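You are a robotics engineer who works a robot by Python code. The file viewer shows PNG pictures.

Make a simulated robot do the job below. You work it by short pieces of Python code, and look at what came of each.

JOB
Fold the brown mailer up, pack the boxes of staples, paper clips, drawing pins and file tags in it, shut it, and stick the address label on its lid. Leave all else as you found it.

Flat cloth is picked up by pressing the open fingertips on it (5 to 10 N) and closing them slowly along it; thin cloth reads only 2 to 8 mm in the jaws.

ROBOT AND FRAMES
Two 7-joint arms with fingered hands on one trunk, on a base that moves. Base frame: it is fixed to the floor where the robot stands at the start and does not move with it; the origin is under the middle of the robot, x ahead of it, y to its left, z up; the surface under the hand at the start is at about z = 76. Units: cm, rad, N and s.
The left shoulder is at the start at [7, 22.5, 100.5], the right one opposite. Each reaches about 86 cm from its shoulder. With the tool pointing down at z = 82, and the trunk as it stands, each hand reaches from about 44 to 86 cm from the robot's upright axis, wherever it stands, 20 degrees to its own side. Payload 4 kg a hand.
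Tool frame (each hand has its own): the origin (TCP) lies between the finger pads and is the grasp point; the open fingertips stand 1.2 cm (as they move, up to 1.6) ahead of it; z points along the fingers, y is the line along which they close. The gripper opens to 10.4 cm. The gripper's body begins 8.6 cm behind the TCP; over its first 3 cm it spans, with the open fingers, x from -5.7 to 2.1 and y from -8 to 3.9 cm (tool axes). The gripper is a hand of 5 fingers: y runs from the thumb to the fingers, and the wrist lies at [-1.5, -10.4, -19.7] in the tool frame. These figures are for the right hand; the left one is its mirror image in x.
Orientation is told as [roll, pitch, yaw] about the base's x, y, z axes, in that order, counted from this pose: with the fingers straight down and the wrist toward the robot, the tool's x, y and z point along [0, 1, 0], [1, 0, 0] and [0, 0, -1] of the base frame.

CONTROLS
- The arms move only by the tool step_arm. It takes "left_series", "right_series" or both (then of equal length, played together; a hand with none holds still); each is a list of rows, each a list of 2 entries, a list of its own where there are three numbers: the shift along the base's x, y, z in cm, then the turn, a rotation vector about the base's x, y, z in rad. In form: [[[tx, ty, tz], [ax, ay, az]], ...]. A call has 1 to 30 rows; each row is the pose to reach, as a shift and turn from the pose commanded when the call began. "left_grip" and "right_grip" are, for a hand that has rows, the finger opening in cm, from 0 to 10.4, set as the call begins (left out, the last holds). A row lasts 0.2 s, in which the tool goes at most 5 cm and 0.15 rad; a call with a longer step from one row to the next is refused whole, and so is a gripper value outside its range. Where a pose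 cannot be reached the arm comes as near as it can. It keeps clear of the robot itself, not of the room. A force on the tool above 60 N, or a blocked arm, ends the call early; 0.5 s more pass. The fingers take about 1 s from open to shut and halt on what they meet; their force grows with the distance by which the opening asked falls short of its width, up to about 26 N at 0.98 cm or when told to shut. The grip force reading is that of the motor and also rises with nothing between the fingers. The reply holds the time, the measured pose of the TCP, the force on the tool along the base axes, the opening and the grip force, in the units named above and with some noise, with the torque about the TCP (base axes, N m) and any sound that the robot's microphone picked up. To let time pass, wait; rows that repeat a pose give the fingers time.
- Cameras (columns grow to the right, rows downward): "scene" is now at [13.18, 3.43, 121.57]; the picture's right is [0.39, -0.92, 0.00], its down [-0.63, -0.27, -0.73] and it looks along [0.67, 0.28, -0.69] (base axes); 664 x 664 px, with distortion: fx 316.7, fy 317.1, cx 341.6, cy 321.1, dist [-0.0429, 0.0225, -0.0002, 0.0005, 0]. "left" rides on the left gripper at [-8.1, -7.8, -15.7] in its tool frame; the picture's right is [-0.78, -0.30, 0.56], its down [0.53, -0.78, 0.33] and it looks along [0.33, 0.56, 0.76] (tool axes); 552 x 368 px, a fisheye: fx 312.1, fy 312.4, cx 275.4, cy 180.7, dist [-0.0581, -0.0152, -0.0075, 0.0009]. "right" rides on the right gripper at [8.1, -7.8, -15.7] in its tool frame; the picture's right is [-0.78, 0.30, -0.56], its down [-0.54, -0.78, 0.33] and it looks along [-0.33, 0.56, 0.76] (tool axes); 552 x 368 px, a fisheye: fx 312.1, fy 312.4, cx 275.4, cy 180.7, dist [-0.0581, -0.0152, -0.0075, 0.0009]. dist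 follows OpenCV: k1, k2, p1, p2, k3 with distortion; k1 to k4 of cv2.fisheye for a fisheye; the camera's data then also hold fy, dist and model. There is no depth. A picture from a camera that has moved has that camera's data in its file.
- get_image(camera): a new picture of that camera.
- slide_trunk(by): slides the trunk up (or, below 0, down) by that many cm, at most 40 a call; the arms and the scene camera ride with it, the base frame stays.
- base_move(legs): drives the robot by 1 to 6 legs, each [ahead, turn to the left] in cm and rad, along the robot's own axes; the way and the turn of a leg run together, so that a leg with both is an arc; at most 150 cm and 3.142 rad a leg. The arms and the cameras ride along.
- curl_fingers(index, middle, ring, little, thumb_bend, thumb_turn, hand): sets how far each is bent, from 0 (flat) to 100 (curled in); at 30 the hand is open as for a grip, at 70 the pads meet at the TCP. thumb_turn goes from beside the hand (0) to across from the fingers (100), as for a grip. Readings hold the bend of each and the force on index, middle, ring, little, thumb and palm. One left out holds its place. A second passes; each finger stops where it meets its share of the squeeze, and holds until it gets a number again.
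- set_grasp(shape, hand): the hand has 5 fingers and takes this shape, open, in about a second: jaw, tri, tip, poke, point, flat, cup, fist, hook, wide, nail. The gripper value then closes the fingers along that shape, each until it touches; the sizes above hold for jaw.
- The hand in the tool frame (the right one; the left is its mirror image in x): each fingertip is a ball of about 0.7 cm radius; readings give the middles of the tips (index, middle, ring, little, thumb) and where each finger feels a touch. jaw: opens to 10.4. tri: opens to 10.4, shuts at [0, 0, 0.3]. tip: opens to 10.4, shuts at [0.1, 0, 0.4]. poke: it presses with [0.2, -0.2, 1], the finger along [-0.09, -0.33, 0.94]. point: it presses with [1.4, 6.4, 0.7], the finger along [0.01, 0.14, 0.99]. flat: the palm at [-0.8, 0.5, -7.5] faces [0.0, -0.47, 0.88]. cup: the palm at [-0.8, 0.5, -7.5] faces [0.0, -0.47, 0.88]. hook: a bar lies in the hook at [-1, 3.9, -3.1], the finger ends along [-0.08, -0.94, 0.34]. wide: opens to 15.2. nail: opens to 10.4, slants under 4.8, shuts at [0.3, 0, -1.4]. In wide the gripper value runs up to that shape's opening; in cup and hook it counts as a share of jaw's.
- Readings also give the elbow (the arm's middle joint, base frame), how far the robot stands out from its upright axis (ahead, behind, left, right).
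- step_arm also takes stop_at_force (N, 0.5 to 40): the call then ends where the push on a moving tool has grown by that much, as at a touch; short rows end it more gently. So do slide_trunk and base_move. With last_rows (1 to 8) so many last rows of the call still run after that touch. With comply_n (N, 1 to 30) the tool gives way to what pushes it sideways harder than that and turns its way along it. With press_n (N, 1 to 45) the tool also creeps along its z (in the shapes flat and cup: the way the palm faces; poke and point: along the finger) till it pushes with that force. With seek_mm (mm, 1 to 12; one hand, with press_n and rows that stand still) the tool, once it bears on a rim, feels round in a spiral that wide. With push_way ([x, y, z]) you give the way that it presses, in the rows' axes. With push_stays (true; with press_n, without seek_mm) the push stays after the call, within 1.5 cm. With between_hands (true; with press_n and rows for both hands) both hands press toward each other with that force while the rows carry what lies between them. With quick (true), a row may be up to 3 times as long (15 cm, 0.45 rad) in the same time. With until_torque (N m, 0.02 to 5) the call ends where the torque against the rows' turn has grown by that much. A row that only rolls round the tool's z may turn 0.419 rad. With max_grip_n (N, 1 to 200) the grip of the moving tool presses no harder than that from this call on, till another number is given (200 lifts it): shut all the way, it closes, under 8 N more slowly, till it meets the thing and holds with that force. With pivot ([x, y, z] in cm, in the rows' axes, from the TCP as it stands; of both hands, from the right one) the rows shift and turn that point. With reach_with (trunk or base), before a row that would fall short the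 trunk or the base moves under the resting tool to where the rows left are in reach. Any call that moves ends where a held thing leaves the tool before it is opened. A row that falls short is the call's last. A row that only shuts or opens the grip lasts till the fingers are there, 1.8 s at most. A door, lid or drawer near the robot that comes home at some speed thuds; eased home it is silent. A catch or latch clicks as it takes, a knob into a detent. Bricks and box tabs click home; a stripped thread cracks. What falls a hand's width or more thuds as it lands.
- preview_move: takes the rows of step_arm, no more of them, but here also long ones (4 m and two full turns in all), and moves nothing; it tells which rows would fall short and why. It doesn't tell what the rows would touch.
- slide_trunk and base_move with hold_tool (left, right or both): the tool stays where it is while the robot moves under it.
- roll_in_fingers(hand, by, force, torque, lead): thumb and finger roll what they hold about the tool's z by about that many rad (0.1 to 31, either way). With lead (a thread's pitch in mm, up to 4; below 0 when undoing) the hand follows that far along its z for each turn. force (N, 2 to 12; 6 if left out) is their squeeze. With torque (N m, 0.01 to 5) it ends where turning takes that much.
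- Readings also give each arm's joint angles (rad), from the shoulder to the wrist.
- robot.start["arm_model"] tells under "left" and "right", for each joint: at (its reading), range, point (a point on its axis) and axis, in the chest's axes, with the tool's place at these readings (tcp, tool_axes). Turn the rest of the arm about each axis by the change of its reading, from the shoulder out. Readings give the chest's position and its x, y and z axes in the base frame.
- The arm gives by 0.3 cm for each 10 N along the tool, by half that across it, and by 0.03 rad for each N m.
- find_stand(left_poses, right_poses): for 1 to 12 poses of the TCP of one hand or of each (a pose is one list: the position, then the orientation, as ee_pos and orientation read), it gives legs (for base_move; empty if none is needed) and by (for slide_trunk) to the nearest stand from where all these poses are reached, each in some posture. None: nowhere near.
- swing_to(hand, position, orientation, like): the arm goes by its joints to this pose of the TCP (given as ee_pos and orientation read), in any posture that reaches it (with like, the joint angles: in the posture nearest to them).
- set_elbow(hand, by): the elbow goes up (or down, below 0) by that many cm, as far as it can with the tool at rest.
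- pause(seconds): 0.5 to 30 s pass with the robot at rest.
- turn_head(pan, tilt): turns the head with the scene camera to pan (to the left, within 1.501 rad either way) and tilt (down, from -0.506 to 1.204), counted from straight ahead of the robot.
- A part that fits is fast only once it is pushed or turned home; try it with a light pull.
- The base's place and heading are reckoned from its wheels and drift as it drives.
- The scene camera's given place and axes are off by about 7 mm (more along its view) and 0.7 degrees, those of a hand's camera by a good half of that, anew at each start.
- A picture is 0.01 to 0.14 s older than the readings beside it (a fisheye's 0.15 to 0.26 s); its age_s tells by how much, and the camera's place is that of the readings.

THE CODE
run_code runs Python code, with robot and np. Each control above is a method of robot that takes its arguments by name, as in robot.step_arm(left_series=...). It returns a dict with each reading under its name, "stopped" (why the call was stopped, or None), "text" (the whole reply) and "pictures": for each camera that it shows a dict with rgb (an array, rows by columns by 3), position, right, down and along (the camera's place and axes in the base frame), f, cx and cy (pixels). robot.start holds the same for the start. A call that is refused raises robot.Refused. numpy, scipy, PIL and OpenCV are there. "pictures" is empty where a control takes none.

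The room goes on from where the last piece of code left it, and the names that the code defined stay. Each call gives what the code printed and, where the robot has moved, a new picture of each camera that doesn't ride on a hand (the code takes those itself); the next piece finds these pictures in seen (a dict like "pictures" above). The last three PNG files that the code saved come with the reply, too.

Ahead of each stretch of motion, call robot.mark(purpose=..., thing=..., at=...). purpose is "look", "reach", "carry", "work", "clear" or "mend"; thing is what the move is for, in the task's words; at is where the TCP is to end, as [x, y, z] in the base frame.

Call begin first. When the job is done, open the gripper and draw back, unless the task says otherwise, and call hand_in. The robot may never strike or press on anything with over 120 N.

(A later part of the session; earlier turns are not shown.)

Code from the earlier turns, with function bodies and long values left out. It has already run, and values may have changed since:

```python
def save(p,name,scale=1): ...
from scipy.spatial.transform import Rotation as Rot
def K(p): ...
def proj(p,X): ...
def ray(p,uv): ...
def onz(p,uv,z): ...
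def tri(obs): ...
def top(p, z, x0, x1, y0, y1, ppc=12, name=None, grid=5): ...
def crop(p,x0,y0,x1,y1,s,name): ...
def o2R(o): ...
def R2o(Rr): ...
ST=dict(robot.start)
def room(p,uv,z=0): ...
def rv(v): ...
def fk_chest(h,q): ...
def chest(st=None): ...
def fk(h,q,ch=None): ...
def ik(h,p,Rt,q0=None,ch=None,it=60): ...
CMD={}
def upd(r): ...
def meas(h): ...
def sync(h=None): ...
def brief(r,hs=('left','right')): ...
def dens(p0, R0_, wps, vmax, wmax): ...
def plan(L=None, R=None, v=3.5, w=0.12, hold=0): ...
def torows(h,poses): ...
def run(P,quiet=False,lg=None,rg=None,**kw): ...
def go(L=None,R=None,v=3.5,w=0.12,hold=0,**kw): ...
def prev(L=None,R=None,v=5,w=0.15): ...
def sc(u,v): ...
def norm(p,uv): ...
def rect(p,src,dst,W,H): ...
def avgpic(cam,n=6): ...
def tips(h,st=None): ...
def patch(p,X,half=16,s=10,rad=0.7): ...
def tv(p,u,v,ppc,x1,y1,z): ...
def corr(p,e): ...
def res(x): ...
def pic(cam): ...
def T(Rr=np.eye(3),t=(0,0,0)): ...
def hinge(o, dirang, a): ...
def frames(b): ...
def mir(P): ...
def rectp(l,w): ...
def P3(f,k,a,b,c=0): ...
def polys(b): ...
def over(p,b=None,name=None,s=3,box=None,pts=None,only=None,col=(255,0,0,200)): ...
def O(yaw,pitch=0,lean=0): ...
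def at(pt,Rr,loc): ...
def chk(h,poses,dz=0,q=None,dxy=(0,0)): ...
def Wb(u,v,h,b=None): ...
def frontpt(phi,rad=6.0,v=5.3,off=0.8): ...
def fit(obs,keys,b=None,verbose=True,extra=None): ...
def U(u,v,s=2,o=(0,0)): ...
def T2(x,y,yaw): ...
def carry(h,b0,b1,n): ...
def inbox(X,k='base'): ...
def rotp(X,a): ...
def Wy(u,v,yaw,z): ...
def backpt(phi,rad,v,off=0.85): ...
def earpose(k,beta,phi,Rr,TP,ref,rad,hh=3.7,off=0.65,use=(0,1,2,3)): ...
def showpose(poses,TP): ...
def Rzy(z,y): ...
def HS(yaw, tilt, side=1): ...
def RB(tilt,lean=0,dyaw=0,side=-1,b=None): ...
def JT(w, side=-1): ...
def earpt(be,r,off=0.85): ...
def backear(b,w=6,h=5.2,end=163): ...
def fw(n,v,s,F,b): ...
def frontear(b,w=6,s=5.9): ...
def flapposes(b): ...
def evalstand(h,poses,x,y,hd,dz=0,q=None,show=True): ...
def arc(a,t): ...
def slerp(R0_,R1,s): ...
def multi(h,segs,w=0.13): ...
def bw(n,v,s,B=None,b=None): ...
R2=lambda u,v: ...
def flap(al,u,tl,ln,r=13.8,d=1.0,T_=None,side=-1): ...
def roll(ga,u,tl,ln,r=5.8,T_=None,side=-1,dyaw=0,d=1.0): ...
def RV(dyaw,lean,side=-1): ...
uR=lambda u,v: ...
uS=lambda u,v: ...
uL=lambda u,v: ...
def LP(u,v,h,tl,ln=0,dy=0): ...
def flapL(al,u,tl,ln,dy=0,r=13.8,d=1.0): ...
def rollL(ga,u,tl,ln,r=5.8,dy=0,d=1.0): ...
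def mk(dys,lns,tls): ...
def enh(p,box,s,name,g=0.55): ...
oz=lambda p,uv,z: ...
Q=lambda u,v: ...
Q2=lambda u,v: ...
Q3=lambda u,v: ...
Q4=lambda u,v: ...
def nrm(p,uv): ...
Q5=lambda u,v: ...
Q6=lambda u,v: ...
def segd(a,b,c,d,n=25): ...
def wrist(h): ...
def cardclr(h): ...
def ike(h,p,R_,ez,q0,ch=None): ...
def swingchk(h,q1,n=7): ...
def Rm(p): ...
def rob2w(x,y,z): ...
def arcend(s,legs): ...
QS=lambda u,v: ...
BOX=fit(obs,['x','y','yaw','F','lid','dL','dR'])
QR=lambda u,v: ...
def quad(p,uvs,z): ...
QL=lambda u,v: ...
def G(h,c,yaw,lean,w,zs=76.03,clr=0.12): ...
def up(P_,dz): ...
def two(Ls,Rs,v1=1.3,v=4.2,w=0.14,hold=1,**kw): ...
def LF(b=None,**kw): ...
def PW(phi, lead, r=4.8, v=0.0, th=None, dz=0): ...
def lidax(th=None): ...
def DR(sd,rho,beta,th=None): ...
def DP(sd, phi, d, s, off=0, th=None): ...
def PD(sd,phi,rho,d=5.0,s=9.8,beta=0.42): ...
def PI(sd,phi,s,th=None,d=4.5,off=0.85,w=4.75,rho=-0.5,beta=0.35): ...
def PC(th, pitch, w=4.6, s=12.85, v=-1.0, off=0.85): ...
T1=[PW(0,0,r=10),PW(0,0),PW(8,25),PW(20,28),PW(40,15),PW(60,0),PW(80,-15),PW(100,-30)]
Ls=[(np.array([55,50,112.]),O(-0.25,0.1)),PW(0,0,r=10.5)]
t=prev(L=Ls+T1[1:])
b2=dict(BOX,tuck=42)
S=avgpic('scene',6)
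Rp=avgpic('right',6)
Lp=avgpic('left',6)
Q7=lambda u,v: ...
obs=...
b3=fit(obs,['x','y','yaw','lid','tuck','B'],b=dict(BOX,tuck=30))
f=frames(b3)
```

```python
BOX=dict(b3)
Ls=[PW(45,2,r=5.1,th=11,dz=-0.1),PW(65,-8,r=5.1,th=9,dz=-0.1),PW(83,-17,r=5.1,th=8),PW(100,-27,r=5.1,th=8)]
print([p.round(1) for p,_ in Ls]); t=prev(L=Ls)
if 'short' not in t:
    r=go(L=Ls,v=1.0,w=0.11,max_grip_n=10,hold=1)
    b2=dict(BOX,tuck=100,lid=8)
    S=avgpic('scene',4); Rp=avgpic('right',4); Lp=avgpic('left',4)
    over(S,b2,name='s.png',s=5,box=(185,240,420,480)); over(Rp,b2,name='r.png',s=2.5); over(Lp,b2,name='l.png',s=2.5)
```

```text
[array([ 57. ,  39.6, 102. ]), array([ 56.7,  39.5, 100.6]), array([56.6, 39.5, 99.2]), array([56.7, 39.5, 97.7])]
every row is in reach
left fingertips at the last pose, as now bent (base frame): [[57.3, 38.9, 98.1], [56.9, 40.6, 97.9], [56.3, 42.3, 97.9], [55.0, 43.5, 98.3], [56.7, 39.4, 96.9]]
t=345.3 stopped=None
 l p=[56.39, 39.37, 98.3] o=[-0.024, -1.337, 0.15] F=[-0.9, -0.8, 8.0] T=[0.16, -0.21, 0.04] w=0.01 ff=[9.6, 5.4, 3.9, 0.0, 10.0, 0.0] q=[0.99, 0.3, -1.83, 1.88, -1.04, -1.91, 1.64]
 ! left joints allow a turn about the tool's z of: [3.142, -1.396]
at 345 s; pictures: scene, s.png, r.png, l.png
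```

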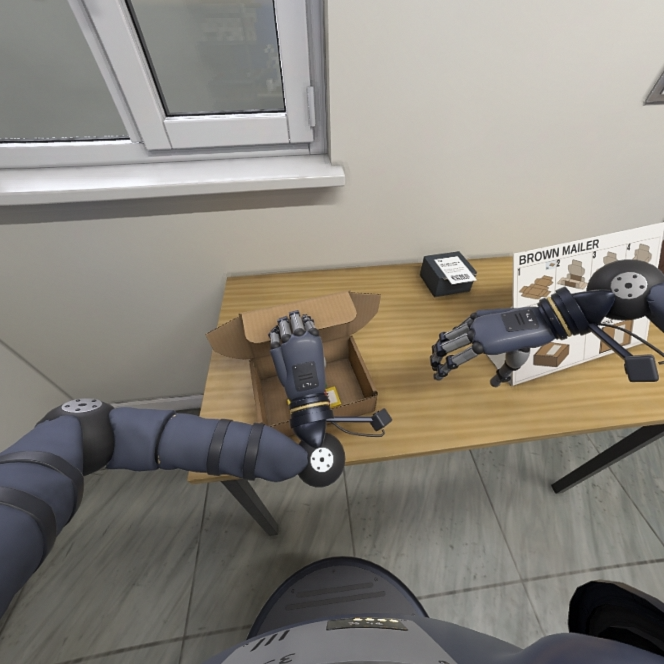

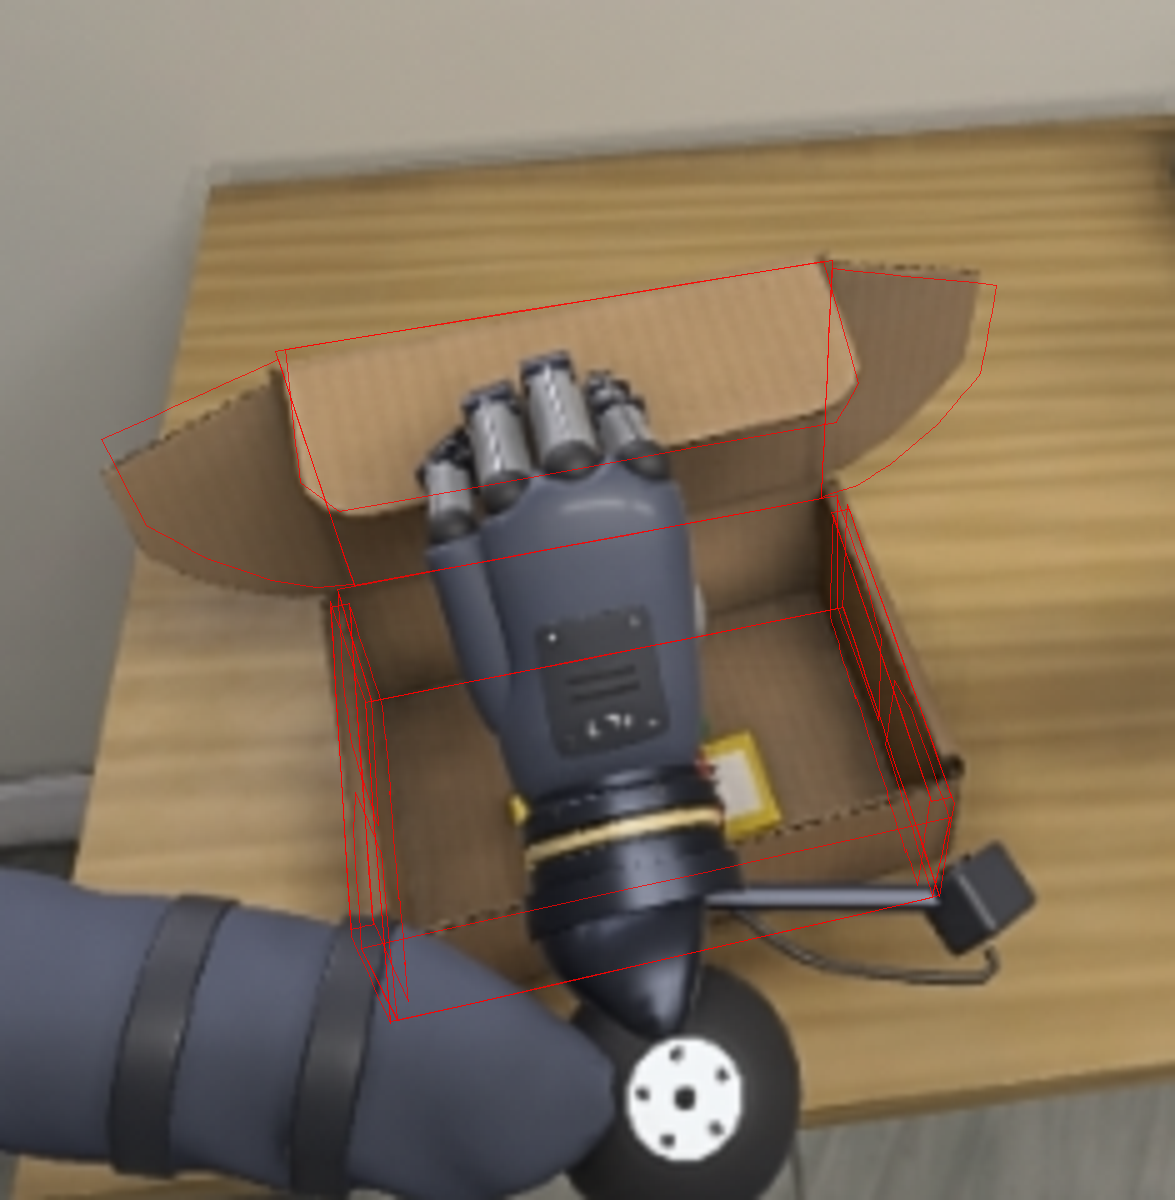

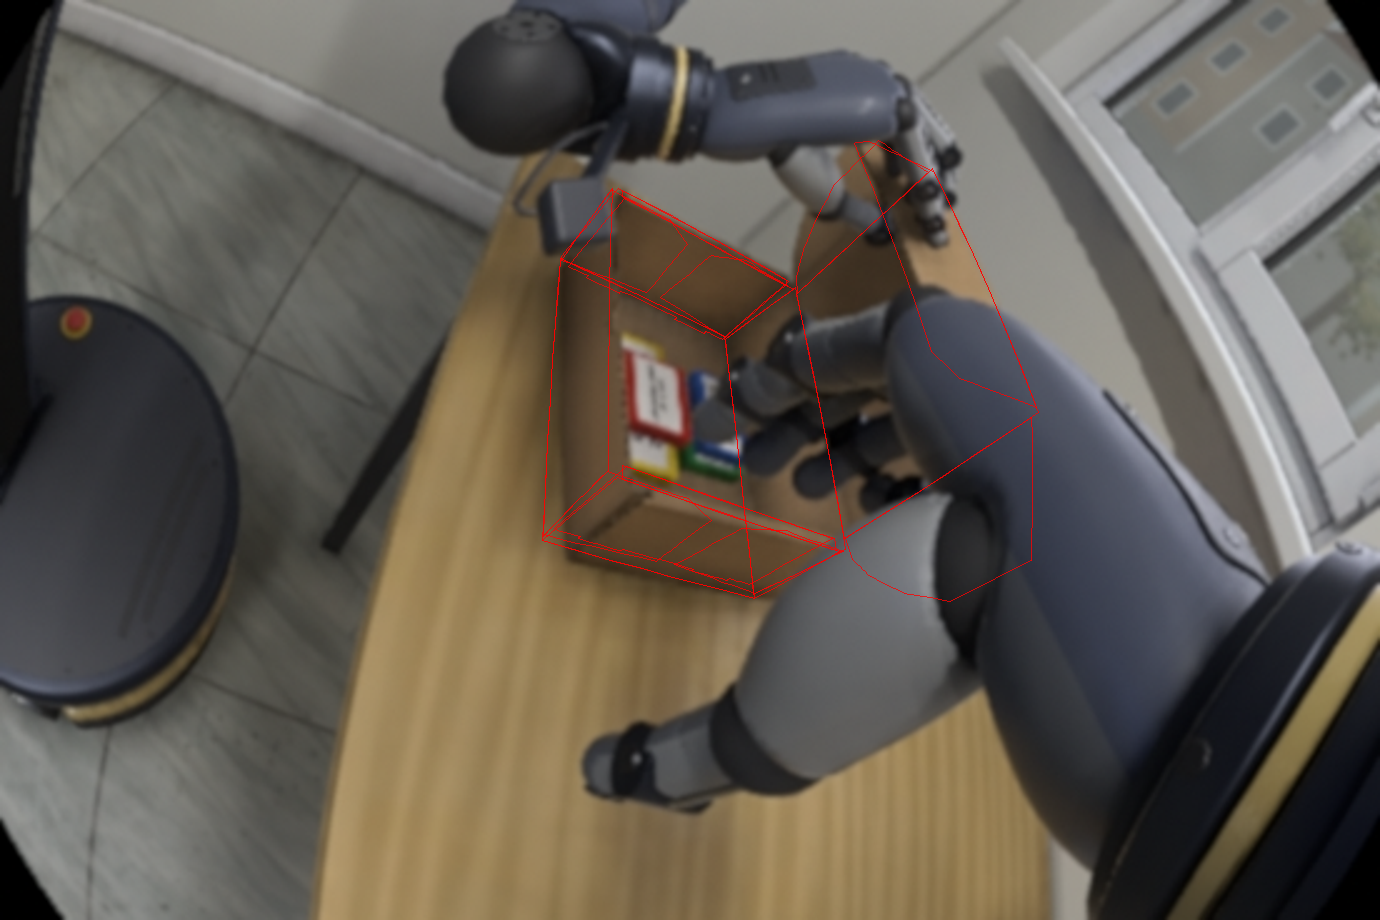

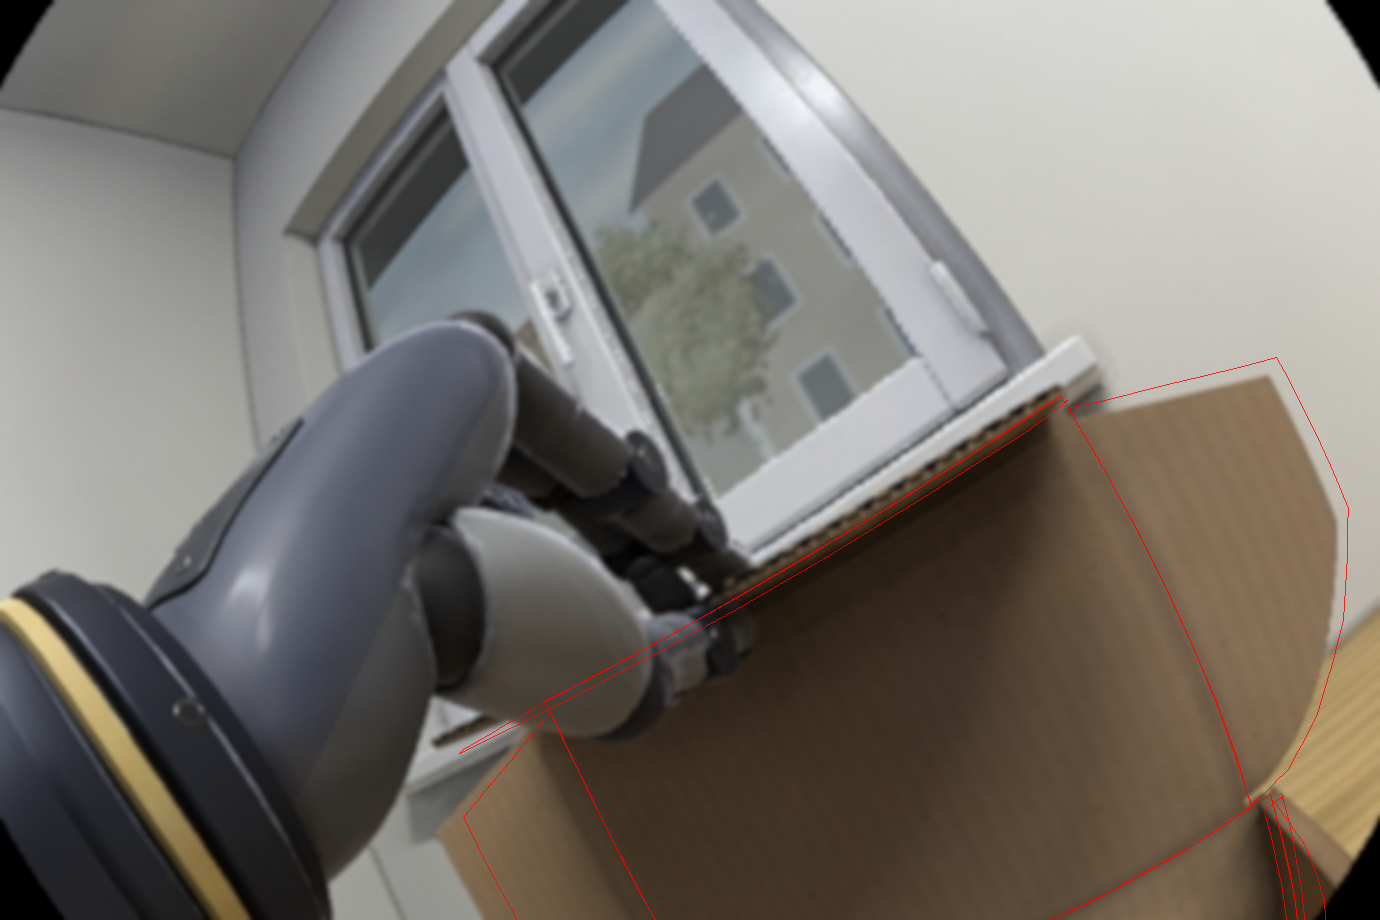

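```python
obs=[(S,'Ftr',Q7(950,783)),(S,('dL',7.0,-11.9),Q7(100,472)),(S,('dR',7.0,11.9),Q7(980,270)),(S,'ll',Q7(270,371)),(S,'lr',Q7(827,257)),(S,'hr',Q7(825,483)),(S,('tuck',5.6,10),Q7(301,490)),(S,('tuck',5.6,-10),Q7(859,365)),
     (Rp,'fr',R2(568,559)),(Rp,'Ftl',R2(613,192)),(Lp,('dR',7.0,11.9),R2(1271,376)),(Lp,('dR',6.9,6.6),R2(1337,520)),(Lp,('dL',7.0,-11.9),R2(438,832))]
b3=fit(obs,['x','y','yaw','lid','tuck'],b=dict(BOX,tuck=95,lid=8)); BOX=dict(b3)
Ls=[PW(80,-12,r=5.5,th=6),PW(55,-2,r=6.0,th=4),PW(45,0,r=9,th=3),PW(45,0,r=13,th=3)]
Lw=(Wb(0,22,27),O(BOX['yaw']-0.7,0.7))
t=prev(L=Ls+[Lw])
if 'short' not in t:
    robot.mark(purpose='clear',thing='tuck flap of the lid',at=list(map(float,Ls[-1][0].round(1))))
    r=go(L=Ls,v=1.6,w=0.12,lg=4.5,hold=1)
    b2=dict(BOX,tuck=48,lid=3)
    S=avgpic('scene',4); Rp=avgpic('right',4); Lp=avgpic('left',4)
    over(S,b2,name='s.png',s=5,box=(185,240,420,480)); over(Rp,b2,name='r.png',s=2.5); over(Lp,b2,name='l.png',s=2.5)
```

```text
{'x': 55.076, 'y': 39.093, 'yaw': 0.195, 'lid': 12.653, 'tuck': 84.648} res [1.3 0.9 0.7 1.1 0.6 3.8 0.2 0.8 0.8 1.5 1.8 2.6 2.3]
left hand would fall short: row 8, 9, 10, 11 (row 8: joint 4 at its end (1 is at the shoulder); short by 0.6 cm and 0.017 rad; another posture of the arm reaches the last pose; with reach_with the robot looks for a place from which the rows are in reach)
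left fingertips at the last pose, as now bent (base frame): [[51.0, 59.7, 103.3], [51.9, 61.2, 103.4], [52.4, 62.9, 103.5], [52.3, 64.6, 104.4], [50.2, 60.9, 102.5]]
at 345 s; pictures: scene
```

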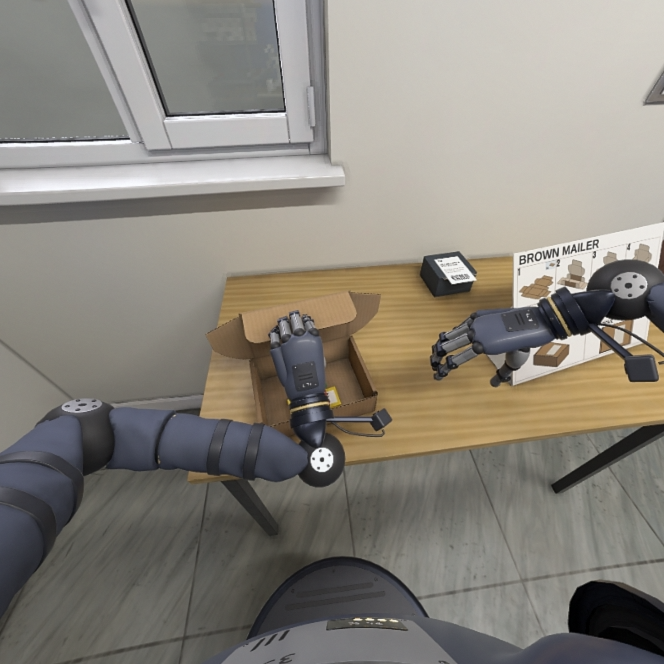

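```python
Ls=[PW(72,-8,r=5.5,th=9),PW(50,-3,r=6.0,th=6),PW(42,-2,r=9.8,th=5)]
Lw=(Wb(3,12,31),slerp(Ls[-1][1],DR(1,0,0.75,th=3),0.4) if False else rv(0.4*Rot.from_matrix(DR(1,0,0.75,th=3)@Ls[-1][1].T).as_rotvec())@Ls[-1][1])
t=prev(L=Ls+[Lw])
if 'short' not in t:
    robot.mark(purpose='clear',thing='tuck flap of the lid',at=list(map(float,Lw[0].round(1))))
    r=run(multi('left',[(Ls,1.6),([Lw],3.5)]),lg=4.5); r=robot.pause(seconds=0.5) if False else r
    b2=dict(BOX,tuck=42,lid=4)
    S=avgpic('scene',4); Rp=avgpic('right',4); Lp=avgpic('left',4)
    over(S,b2,name='s.png',s=5,box=(185,240,420,480)); over(Rp,b2,name='r.png',s=2.5); over(Lp,b2,name='l.png',s=2.5)
```

```text
every row is in reach
left fingertips at the last pose, as now bent (base frame): [[56.4, 50.8, 107.3], [56.2, 52.5, 106.9], [55.7, 54.1, 106.5], [54.8, 55.7, 107.1], [54.9, 51.1, 106.7]]
t=348.8 stopped=None
 l p=[55.49, 51.33, 107.38] o=[-0.359, -0.404, 0.277] F=[0.4, -0.4, -0.5] T=[0.04, -0.02, -0.03] w=4.42 ff=[0.0, 0.1, 0.0, 0.1, 0.0, 0.0] q=[0.66, 0.39, -0.46, 2.42, 0.15, -1.83, 0.98]
 ! left joints allow a turn about the tool's z of: [4.538, -0.175]
at 349 s; pictures: scene, s.png, r.png, l.png
```

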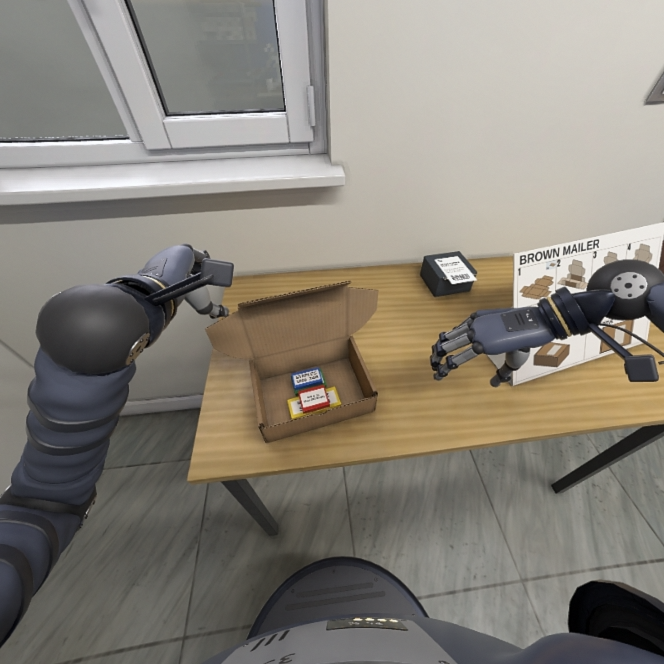

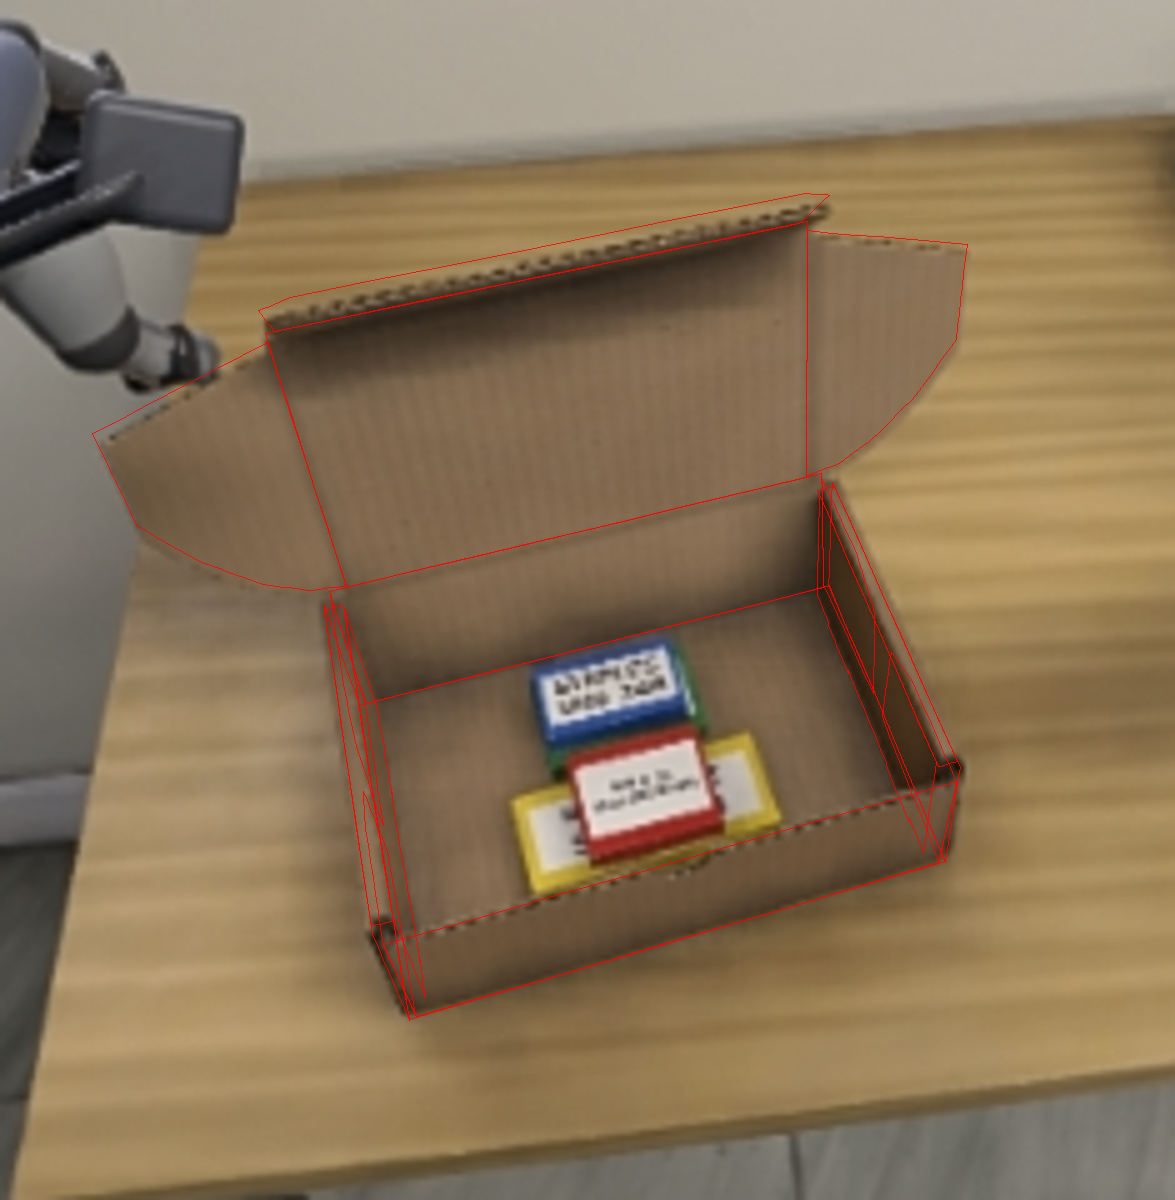

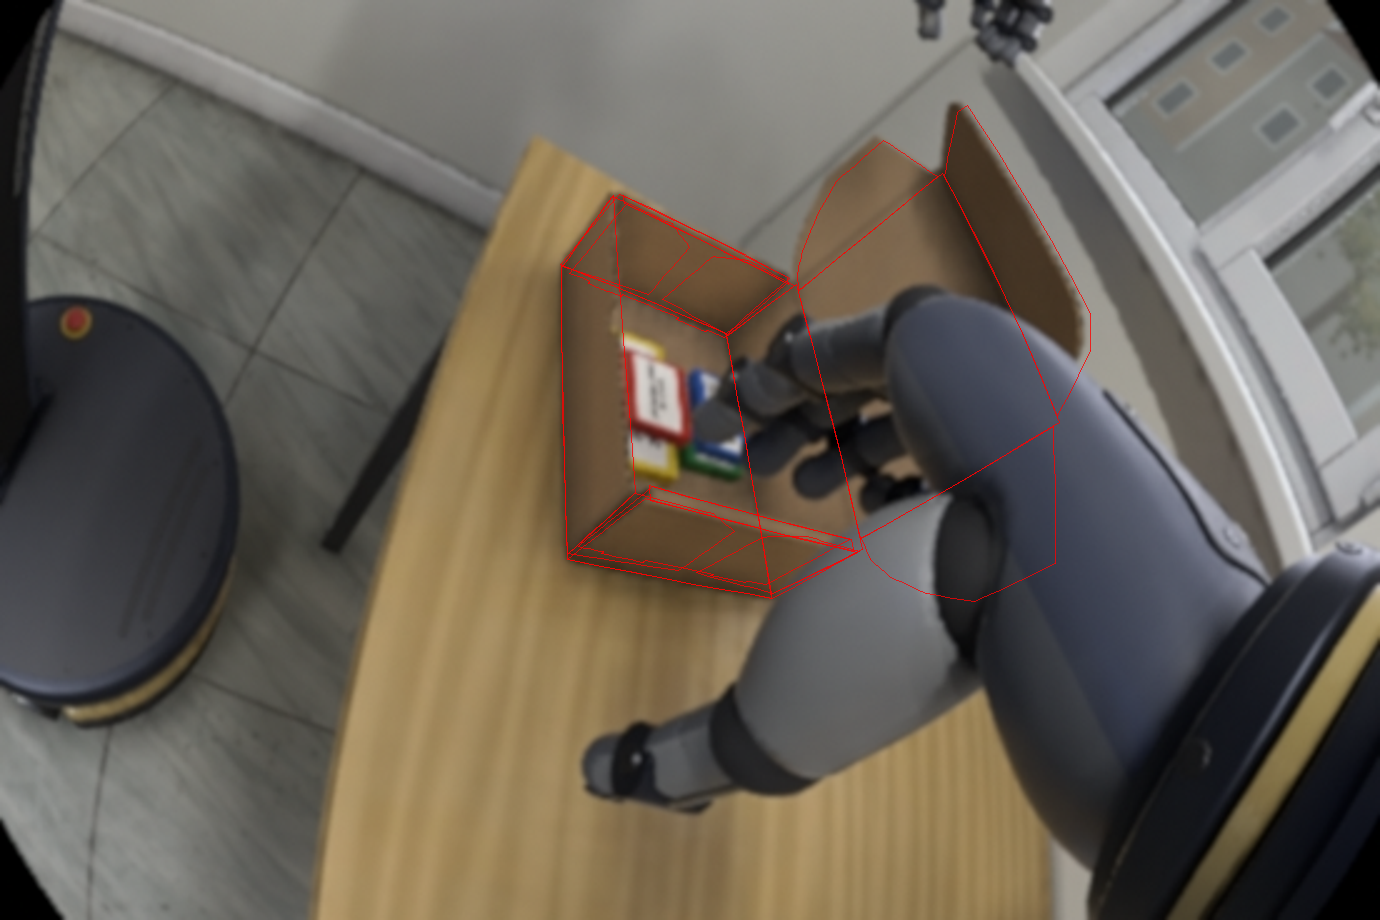

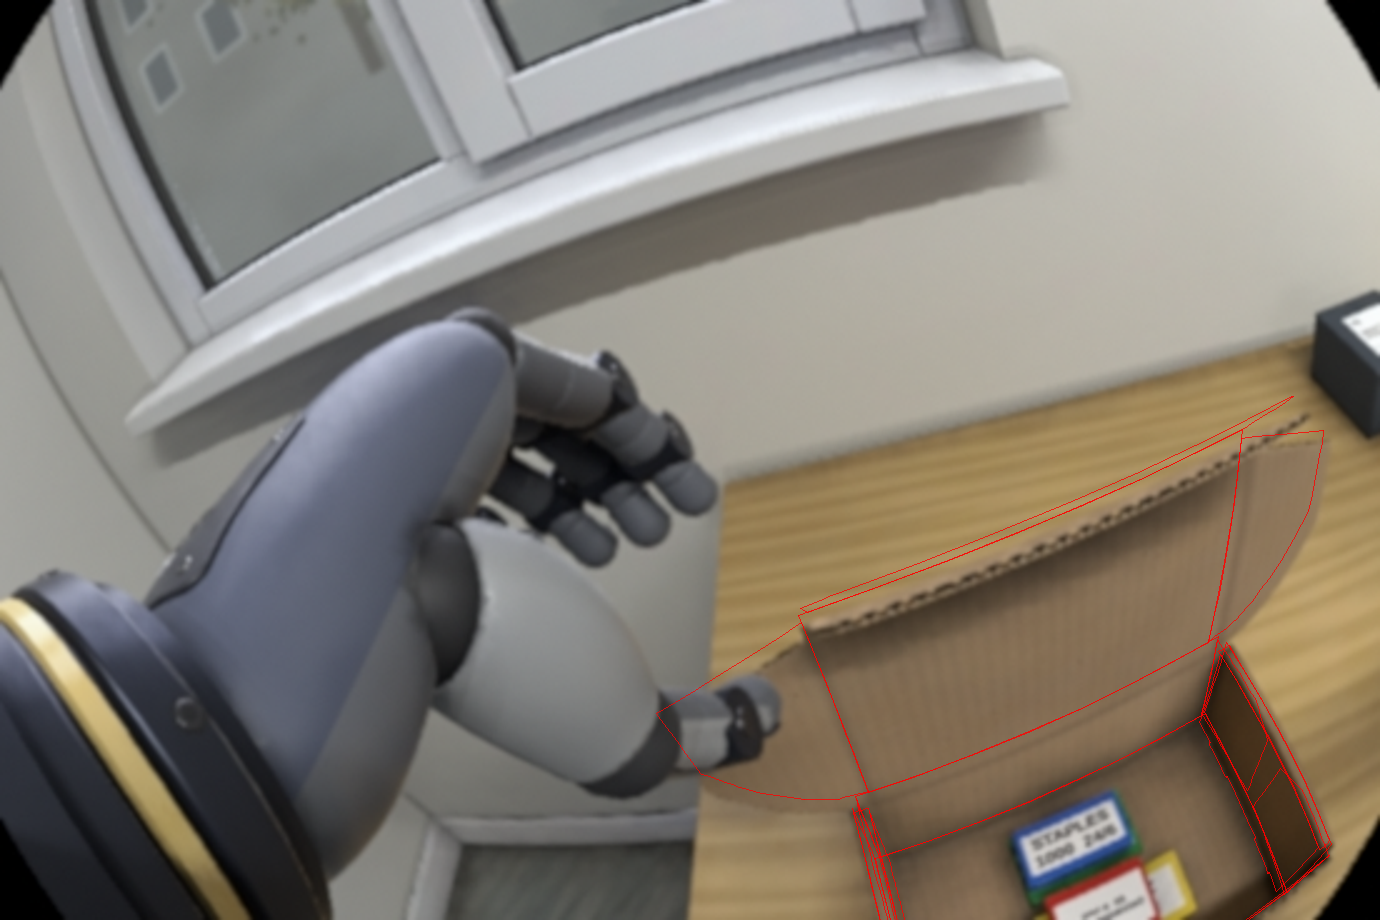

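```python
BOX.update(lid=5.3,tuck=45,dL=1,dR=0)
def withb(fn,*a,b={},**k):
    global BOX
    keep=BOX; BOX=dict(BOX,**b)
    try: return fn(*a,**k)
    finally: BOX=keep
be=0.75; d0,s0_=4.7,10.2
def PDb(sd,phi,rho,back=0,**b):
    p,R_=withb(PD,sd,phi,rho,d=d0,s=s0_,beta=be,b=b); return (p-R_[:,2]*back,R_)
y0=BOX['yaw']
sched=[(8,20,y0),(22,35,y0),(42,45,y0),(62,52,y0*0.75),(80,56,y0*0.4),(97,58,0.0)]
FD={sd:[PDb(sd,a,b,yaw=c) for a,b,c in sched] for sd in(1,-1)}
Ls=[(Wb(6.5,18,28),rv(0.8*Rot.from_matrix(DR(1,0,be)@PW(42,-2)[1].T).as_rotvec())@PW(42,-2)[1]),PDb(1,0,0,back=6.5),PDb(1,0,0)]
Rs=[(np.array([56,17,101.]),rv(0.6*Rot.from_matrix(DR(-1,0,be)@CMD['right'][1].T).as_rotvec())@CMD['right'][1]),PDb(-1,0,0,back=6.5),PDb(-1,0,0)]
chk('left',Ls+FD[1]); chk('right',Rs+FD[-1]); t=prev(L=Ls+FD[1],R=Rs+FD[-1])
showpose(Rs,JT(4.5))
```

```text
l [ 58.   58.  104.3] err 0.0 0.00 q [ 0.52  0.9  -0.28  2.22  0.86 -1.23  1.21] margin 0.29 elb [ 24.  86. 101.] wr [ 43.  68. 117.]
l [59.4 60.5 98.7] err 0.0 0.00 q [ 0.37  0.99 -0.28  2.02  1.14 -0.93  1.04] margin 0.50 elb [ 20.  88. 101.] wr [ 46.  74. 111.]
l [60.3 55.8 94.3] err 0.0 0.00 q [ 0.39  0.86 -0.42  1.99  0.94 -0.89  1.12] margin 0.52 elb [22. 85. 98.] wr [ 47.  69. 107.]
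l [59.6 55.6 94.3] err 0.0 0.00 q [ 0.29  0.7  -0.37  2.18  0.4  -1.15  1.56] margin 0.33 elb [21. 81. 94.] wr [ 43.  63. 107.]
l [58.6 55.1 94.3] err 0.0 0.00 q [ 0.24  0.48 -0.38  2.27  0.03 -1.42  1.68] margin 0.25 elb [20. 75. 89.] wr [ 40.  58. 107.]
l [57.3 53.9 94.3] err 0.0 0.00 q [ 0.17  0.2  -0.37  2.29 -0.3  -1.54  1.59] margin 0.22 elb [19. 66. 86.] wr [ 39.  54. 107.]
l [57.2 52.3 94.3] err 0.0 0.00 q [ 0.15  0.04 -0.38  2.26 -0.49 -1.54  1.55] margin 0.25 elb [18. 61. 85.] wr [ 39.  51. 107.]
l [57.8 50.7 94.3] err 0.0 0.00 q [ 0.17  0.   -0.42  2.23 -0.53 -1.55  1.57] margin 0.28 elb [19. 60. 86.] wr [ 39.  49. 107.]
l [58.6 49.1 94.3] err 0.0 0.00 q [ 0.2   0.01 -0.44  2.19 -0.5  -1.54  1.58] margin 0.32 elb [20. 60. 86.] wr [ 40.  48. 107.]
r [ 56.  17. 101.] err 0.0 0.00 q [ 1.    1.14 -0.93  1.76  2.02 -0.95 -0.16] margin 0.75 elb [ 24. -14. 111.] wr [ 52.  -0. 115.]
r [67.2 21.  98.7] err 0.0 0.00 q [ 0.98  0.82 -0.85  1.46  1.7  -0.92  0.39] margin 1.06 elb [ 32.  -8. 106.] wr [ 60.   4. 111.]
r [66.3 25.6 94.3] err 0.0 0.00 q [ 0.86  0.73 -0.81  1.5   1.53 -0.86  0.47] margin 1.01 elb [ 32.  -5. 102.] wr [ 59.   8. 107.]
r [65.6 25.6 94.3] err 0.0 0.00 q [ 0.76  0.79 -0.81  1.79  0.94 -0.79  1.21] margin 0.72 elb [ 29.  -7. 101.] wr [ 53.  12. 107.]
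r [64.4 25.7 94.3] err 0.0 0.00 q [ 0.61  0.71 -0.7   1.97  0.5  -1.01  1.6 ] margin 0.55 elb [27. -5. 98.] wr [ 49.  16. 107.]
r [62.8 26.2 94.3] err 0.0 0.00 q [ 0.5   0.57 -0.62  2.07  0.24 -1.23  1.71] margin 0.44 elb [26. -1. 94.] wr [ 45.  19. 107.]
r [61.  27.  94.3] err 0.0 0.00 q [ 0.39  0.38 -0.56  2.14 -0.03 -1.43  1.72] margin 0.37 elb [25.  4. 90.] wr [ 43.  23. 107.]
r [59.5 28.  94.3] err 0.0 0.00 q [ 0.29  0.15 -0.51  2.17 -0.31 -1.53  1.64] margin 0.34 elb [22. 11. 87.] wr [ 41.  27. 107.]
r [58.6 29.1 94.3] err 0.0 0.00 q [ 0.23 -0.01 -0.51  2.16 -0.53 -1.56  1.62] margin 0.36 elb [21. 17. 86.] wr [ 40.  30. 107.]
every row is in reach
left fingertips at the last pose, as now bent (base frame): [[60.7, 51.1, 94.5], [59.7, 51.7, 93.2], [58.6, 52.6, 92.3], [57.1, 53.7, 92.0], [57.1, 46.3, 94.1]]
right fingertips at the last pose, as now bent (base frame): [[61.7, 25.4, 94.5], [60.7, 24.8, 93.2], [59.5, 24.0, 92.2], [57.6, 23.2, 92.2], [56.1, 33.4, 94.1]]
[[-1.1, -19.9, 25.3], [-0.3, -21.2, 24.5], [0.5, -22.5, 24.0], [1.4, -24.5, 24.6], [-6.0, -22.9, 23.9]]
[[11.3, -19.4, 22.7], [11.3, -20.6, 21.4], [11.4, -21.9, 20.5], [11.4, -24.2, 20.5], [5.4, -19.8, 22.2]]
[[11.3, -14.6, 18.2], [11.3, -15.9, 17.0], [11.4, -17.2, 16.1], [11.4, -19.4, 16.1], [5.4, -15.1, 17.8]]
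at 349 s; pictures: scene
```

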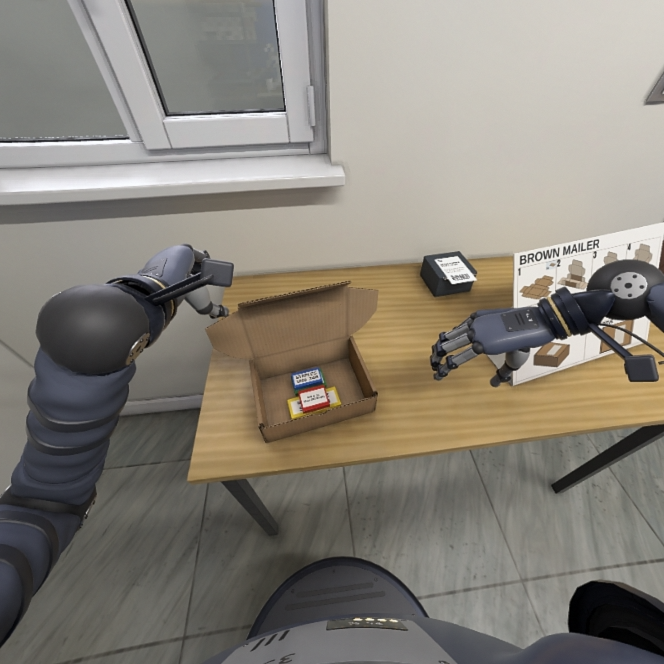

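```python
robot.mark(purpose='reach',thing='dust flaps of the lid',at=list(map(float,Ls[-1][0].round(1))))
r=go(L=Ls,R=Rs,v=3.5,w=0.13,lg=4.5,rg=4.5,hold=1); print(cardclr('right'))
S=avgpic('scene',4); Rp=avgpic('right',4); Lp=avgpic('left',4)
over(S,name='s.png',s=5,box=(185,240,420,480)); over(Rp,name='r.png',s=2); over(Lp,name='l.png',s=2)
```

```text
t=353.1 stopped=None
 l p=[60.17, 56.15, 94.39] o=[-0.818, -0.003, 0.196] F=[-0.2, 0.2, 0.2] T=[-0.01, 0.02, 0.02] w=4.42 ff=[0.0, 0.1, 0.1, 0.1, 0.1, 0.1] q=[0.28, 0.35, 0.04, 2.0, 0.79, -1.33, 0.72]
 r p=[66.14, 25.68, 94.35] o=[0.816, -0.003, 0.198] F=[-0.1, 0.5, -0.5] T=[-0.01, -0.01, 0.03] w=4.46 ff=[0.0, 0.1, 0.0, 0.0, 0.1, 0.1] q=[1.24, 0.86, -1.42, 1.51, 1.9, -0.55, 0.4]
 ! left joints allow a turn about the tool's z of: [3.491, -2.269]
 ! right joints allow a turn about the tool's z of: [2.443, -1.571]
(np.float64(15.0), array([ 33.,  -8., 111.]), array([ 59.,   9., 107.]))
at 353 s; pictures: scene, s.png, r.png, l.png
```

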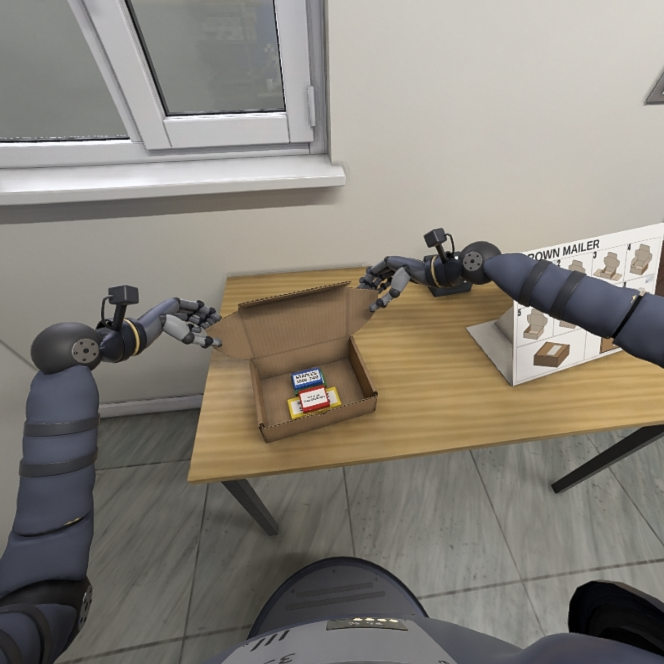

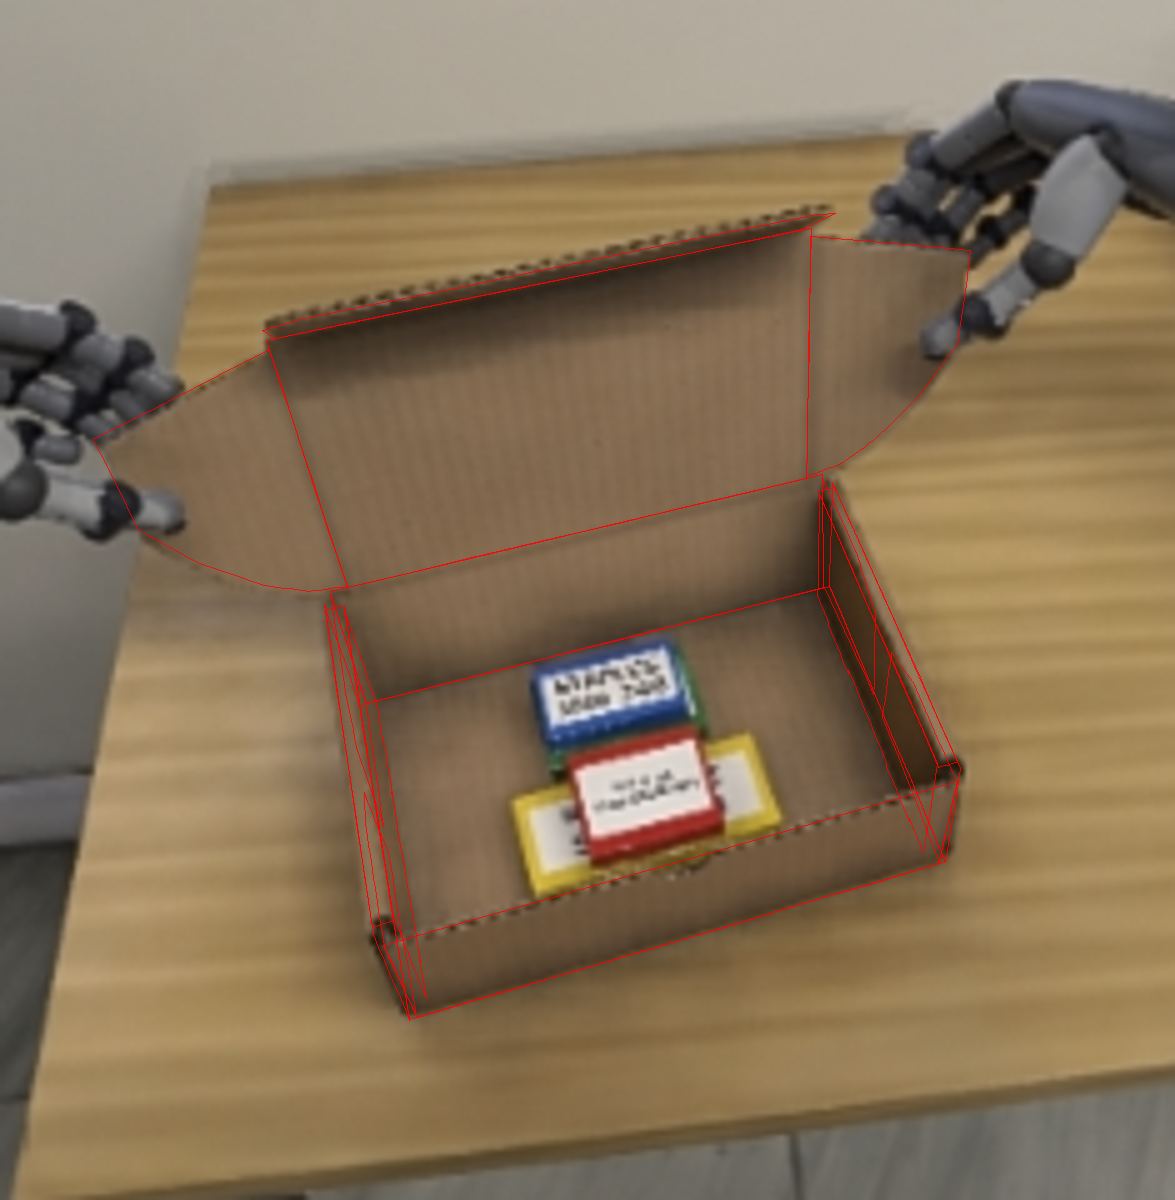

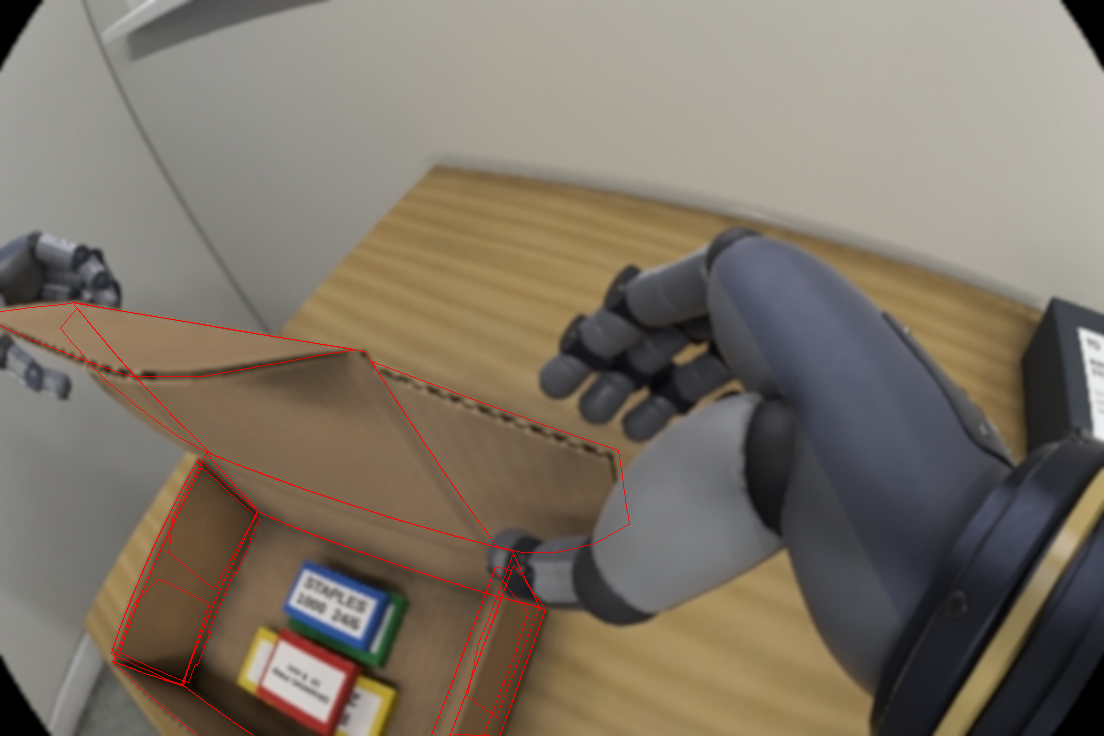

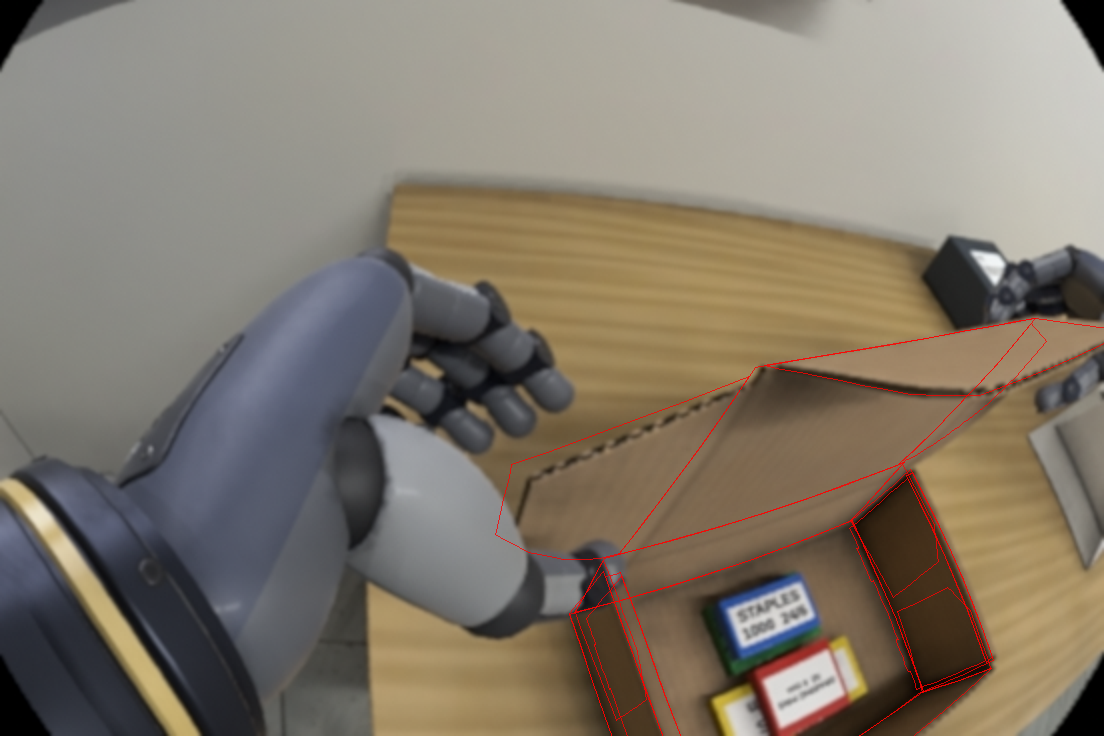

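```python
r=go(L=[Ls[-1]],R=[Rs[-1]],hold=2,lg=0,rg=0,max_grip_n=12)
robot.mark(purpose='work',thing='dust flaps of the lid (fold them inward)',at=list(map(float,FD[1][-1][0].round(1))))
r=go(L=FD[1][:3],R=FD[-1][:3],v=1.0,w=0.11)
b2=dict(BOX,dL=42,dR=42)
S=pic('scene'); Rp=pic('right'); Lp=pic('left')
over(S,b2,name='s.png',s=5,box=(185,240,420,480)); over(Rp,b2,name='r.png',s=2); over(Lp,b2,name='l.png',s=2)
```

```text
t=355.7 stopped=None
 l p=[60.18, 56.16, 94.36] o=[-0.817, -0.004, 0.195] F=[0.6, -0.5, -0.2] T=[0.0, -0.04, -0.01] w=0.02 ff=[5.0, 4.9, 1.5, 0.0, 11.5, 0.0] q=[0.27, 0.35, 0.04, 2.0, 0.79, -1.33, 0.72]
 r p=[66.15, 25.68, 94.33] o=[0.816, -0.003, 0.2] F=[-0.4, -0.5, -0.7] T=[0.02, -0.05, 0.03] w=0.0 ff=[7.4, 1.9, 2.9, 0.0, 11.9, 0.1] q=[1.24, 0.86, -1.42, 1.51, 1.9, -0.55, 0.4]
 ! left joints allow a turn about the tool's z of: [3.491, -2.269]
 ! right joints allow a turn about the tool's z of: [2.443, -1.571]
t=358.1 stopped=None
 l p=[57.05, 53.97, 94.63] o=[-0.825, -0.007, 0.98] F=[-1.3, 2.1, 2.0] T=[0.13, 0.03, -0.06] w=0.02 ff=[3.8, 5.6, 8.1, 0.1, 11.7, 0.1] q=[0.18, 0.22, -0.38, 2.3, -0.3, -1.55, 1.61]
 r p=[62.73, 26.09, 94.38] o=[0.824, -0.008, -0.59] F=[0.7, -0.8, 3.0] T=[-0.11, -0.05, 0.09] w=0.0 ff=[6.1, 2.1, 5.3, 0.0, 12.8, 0.1] q=[1.05, 0.87, -1.33, 2.08, 0.3, -1.09, 2.27]
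 ! left joints allow a turn about the tool's z of: [6.283, -0.698]
 ! right joints allow a turn about the tool's z of: [1.745, -6.283]
at 358 s; pictures: scene, s.png, r.png, l.png
```

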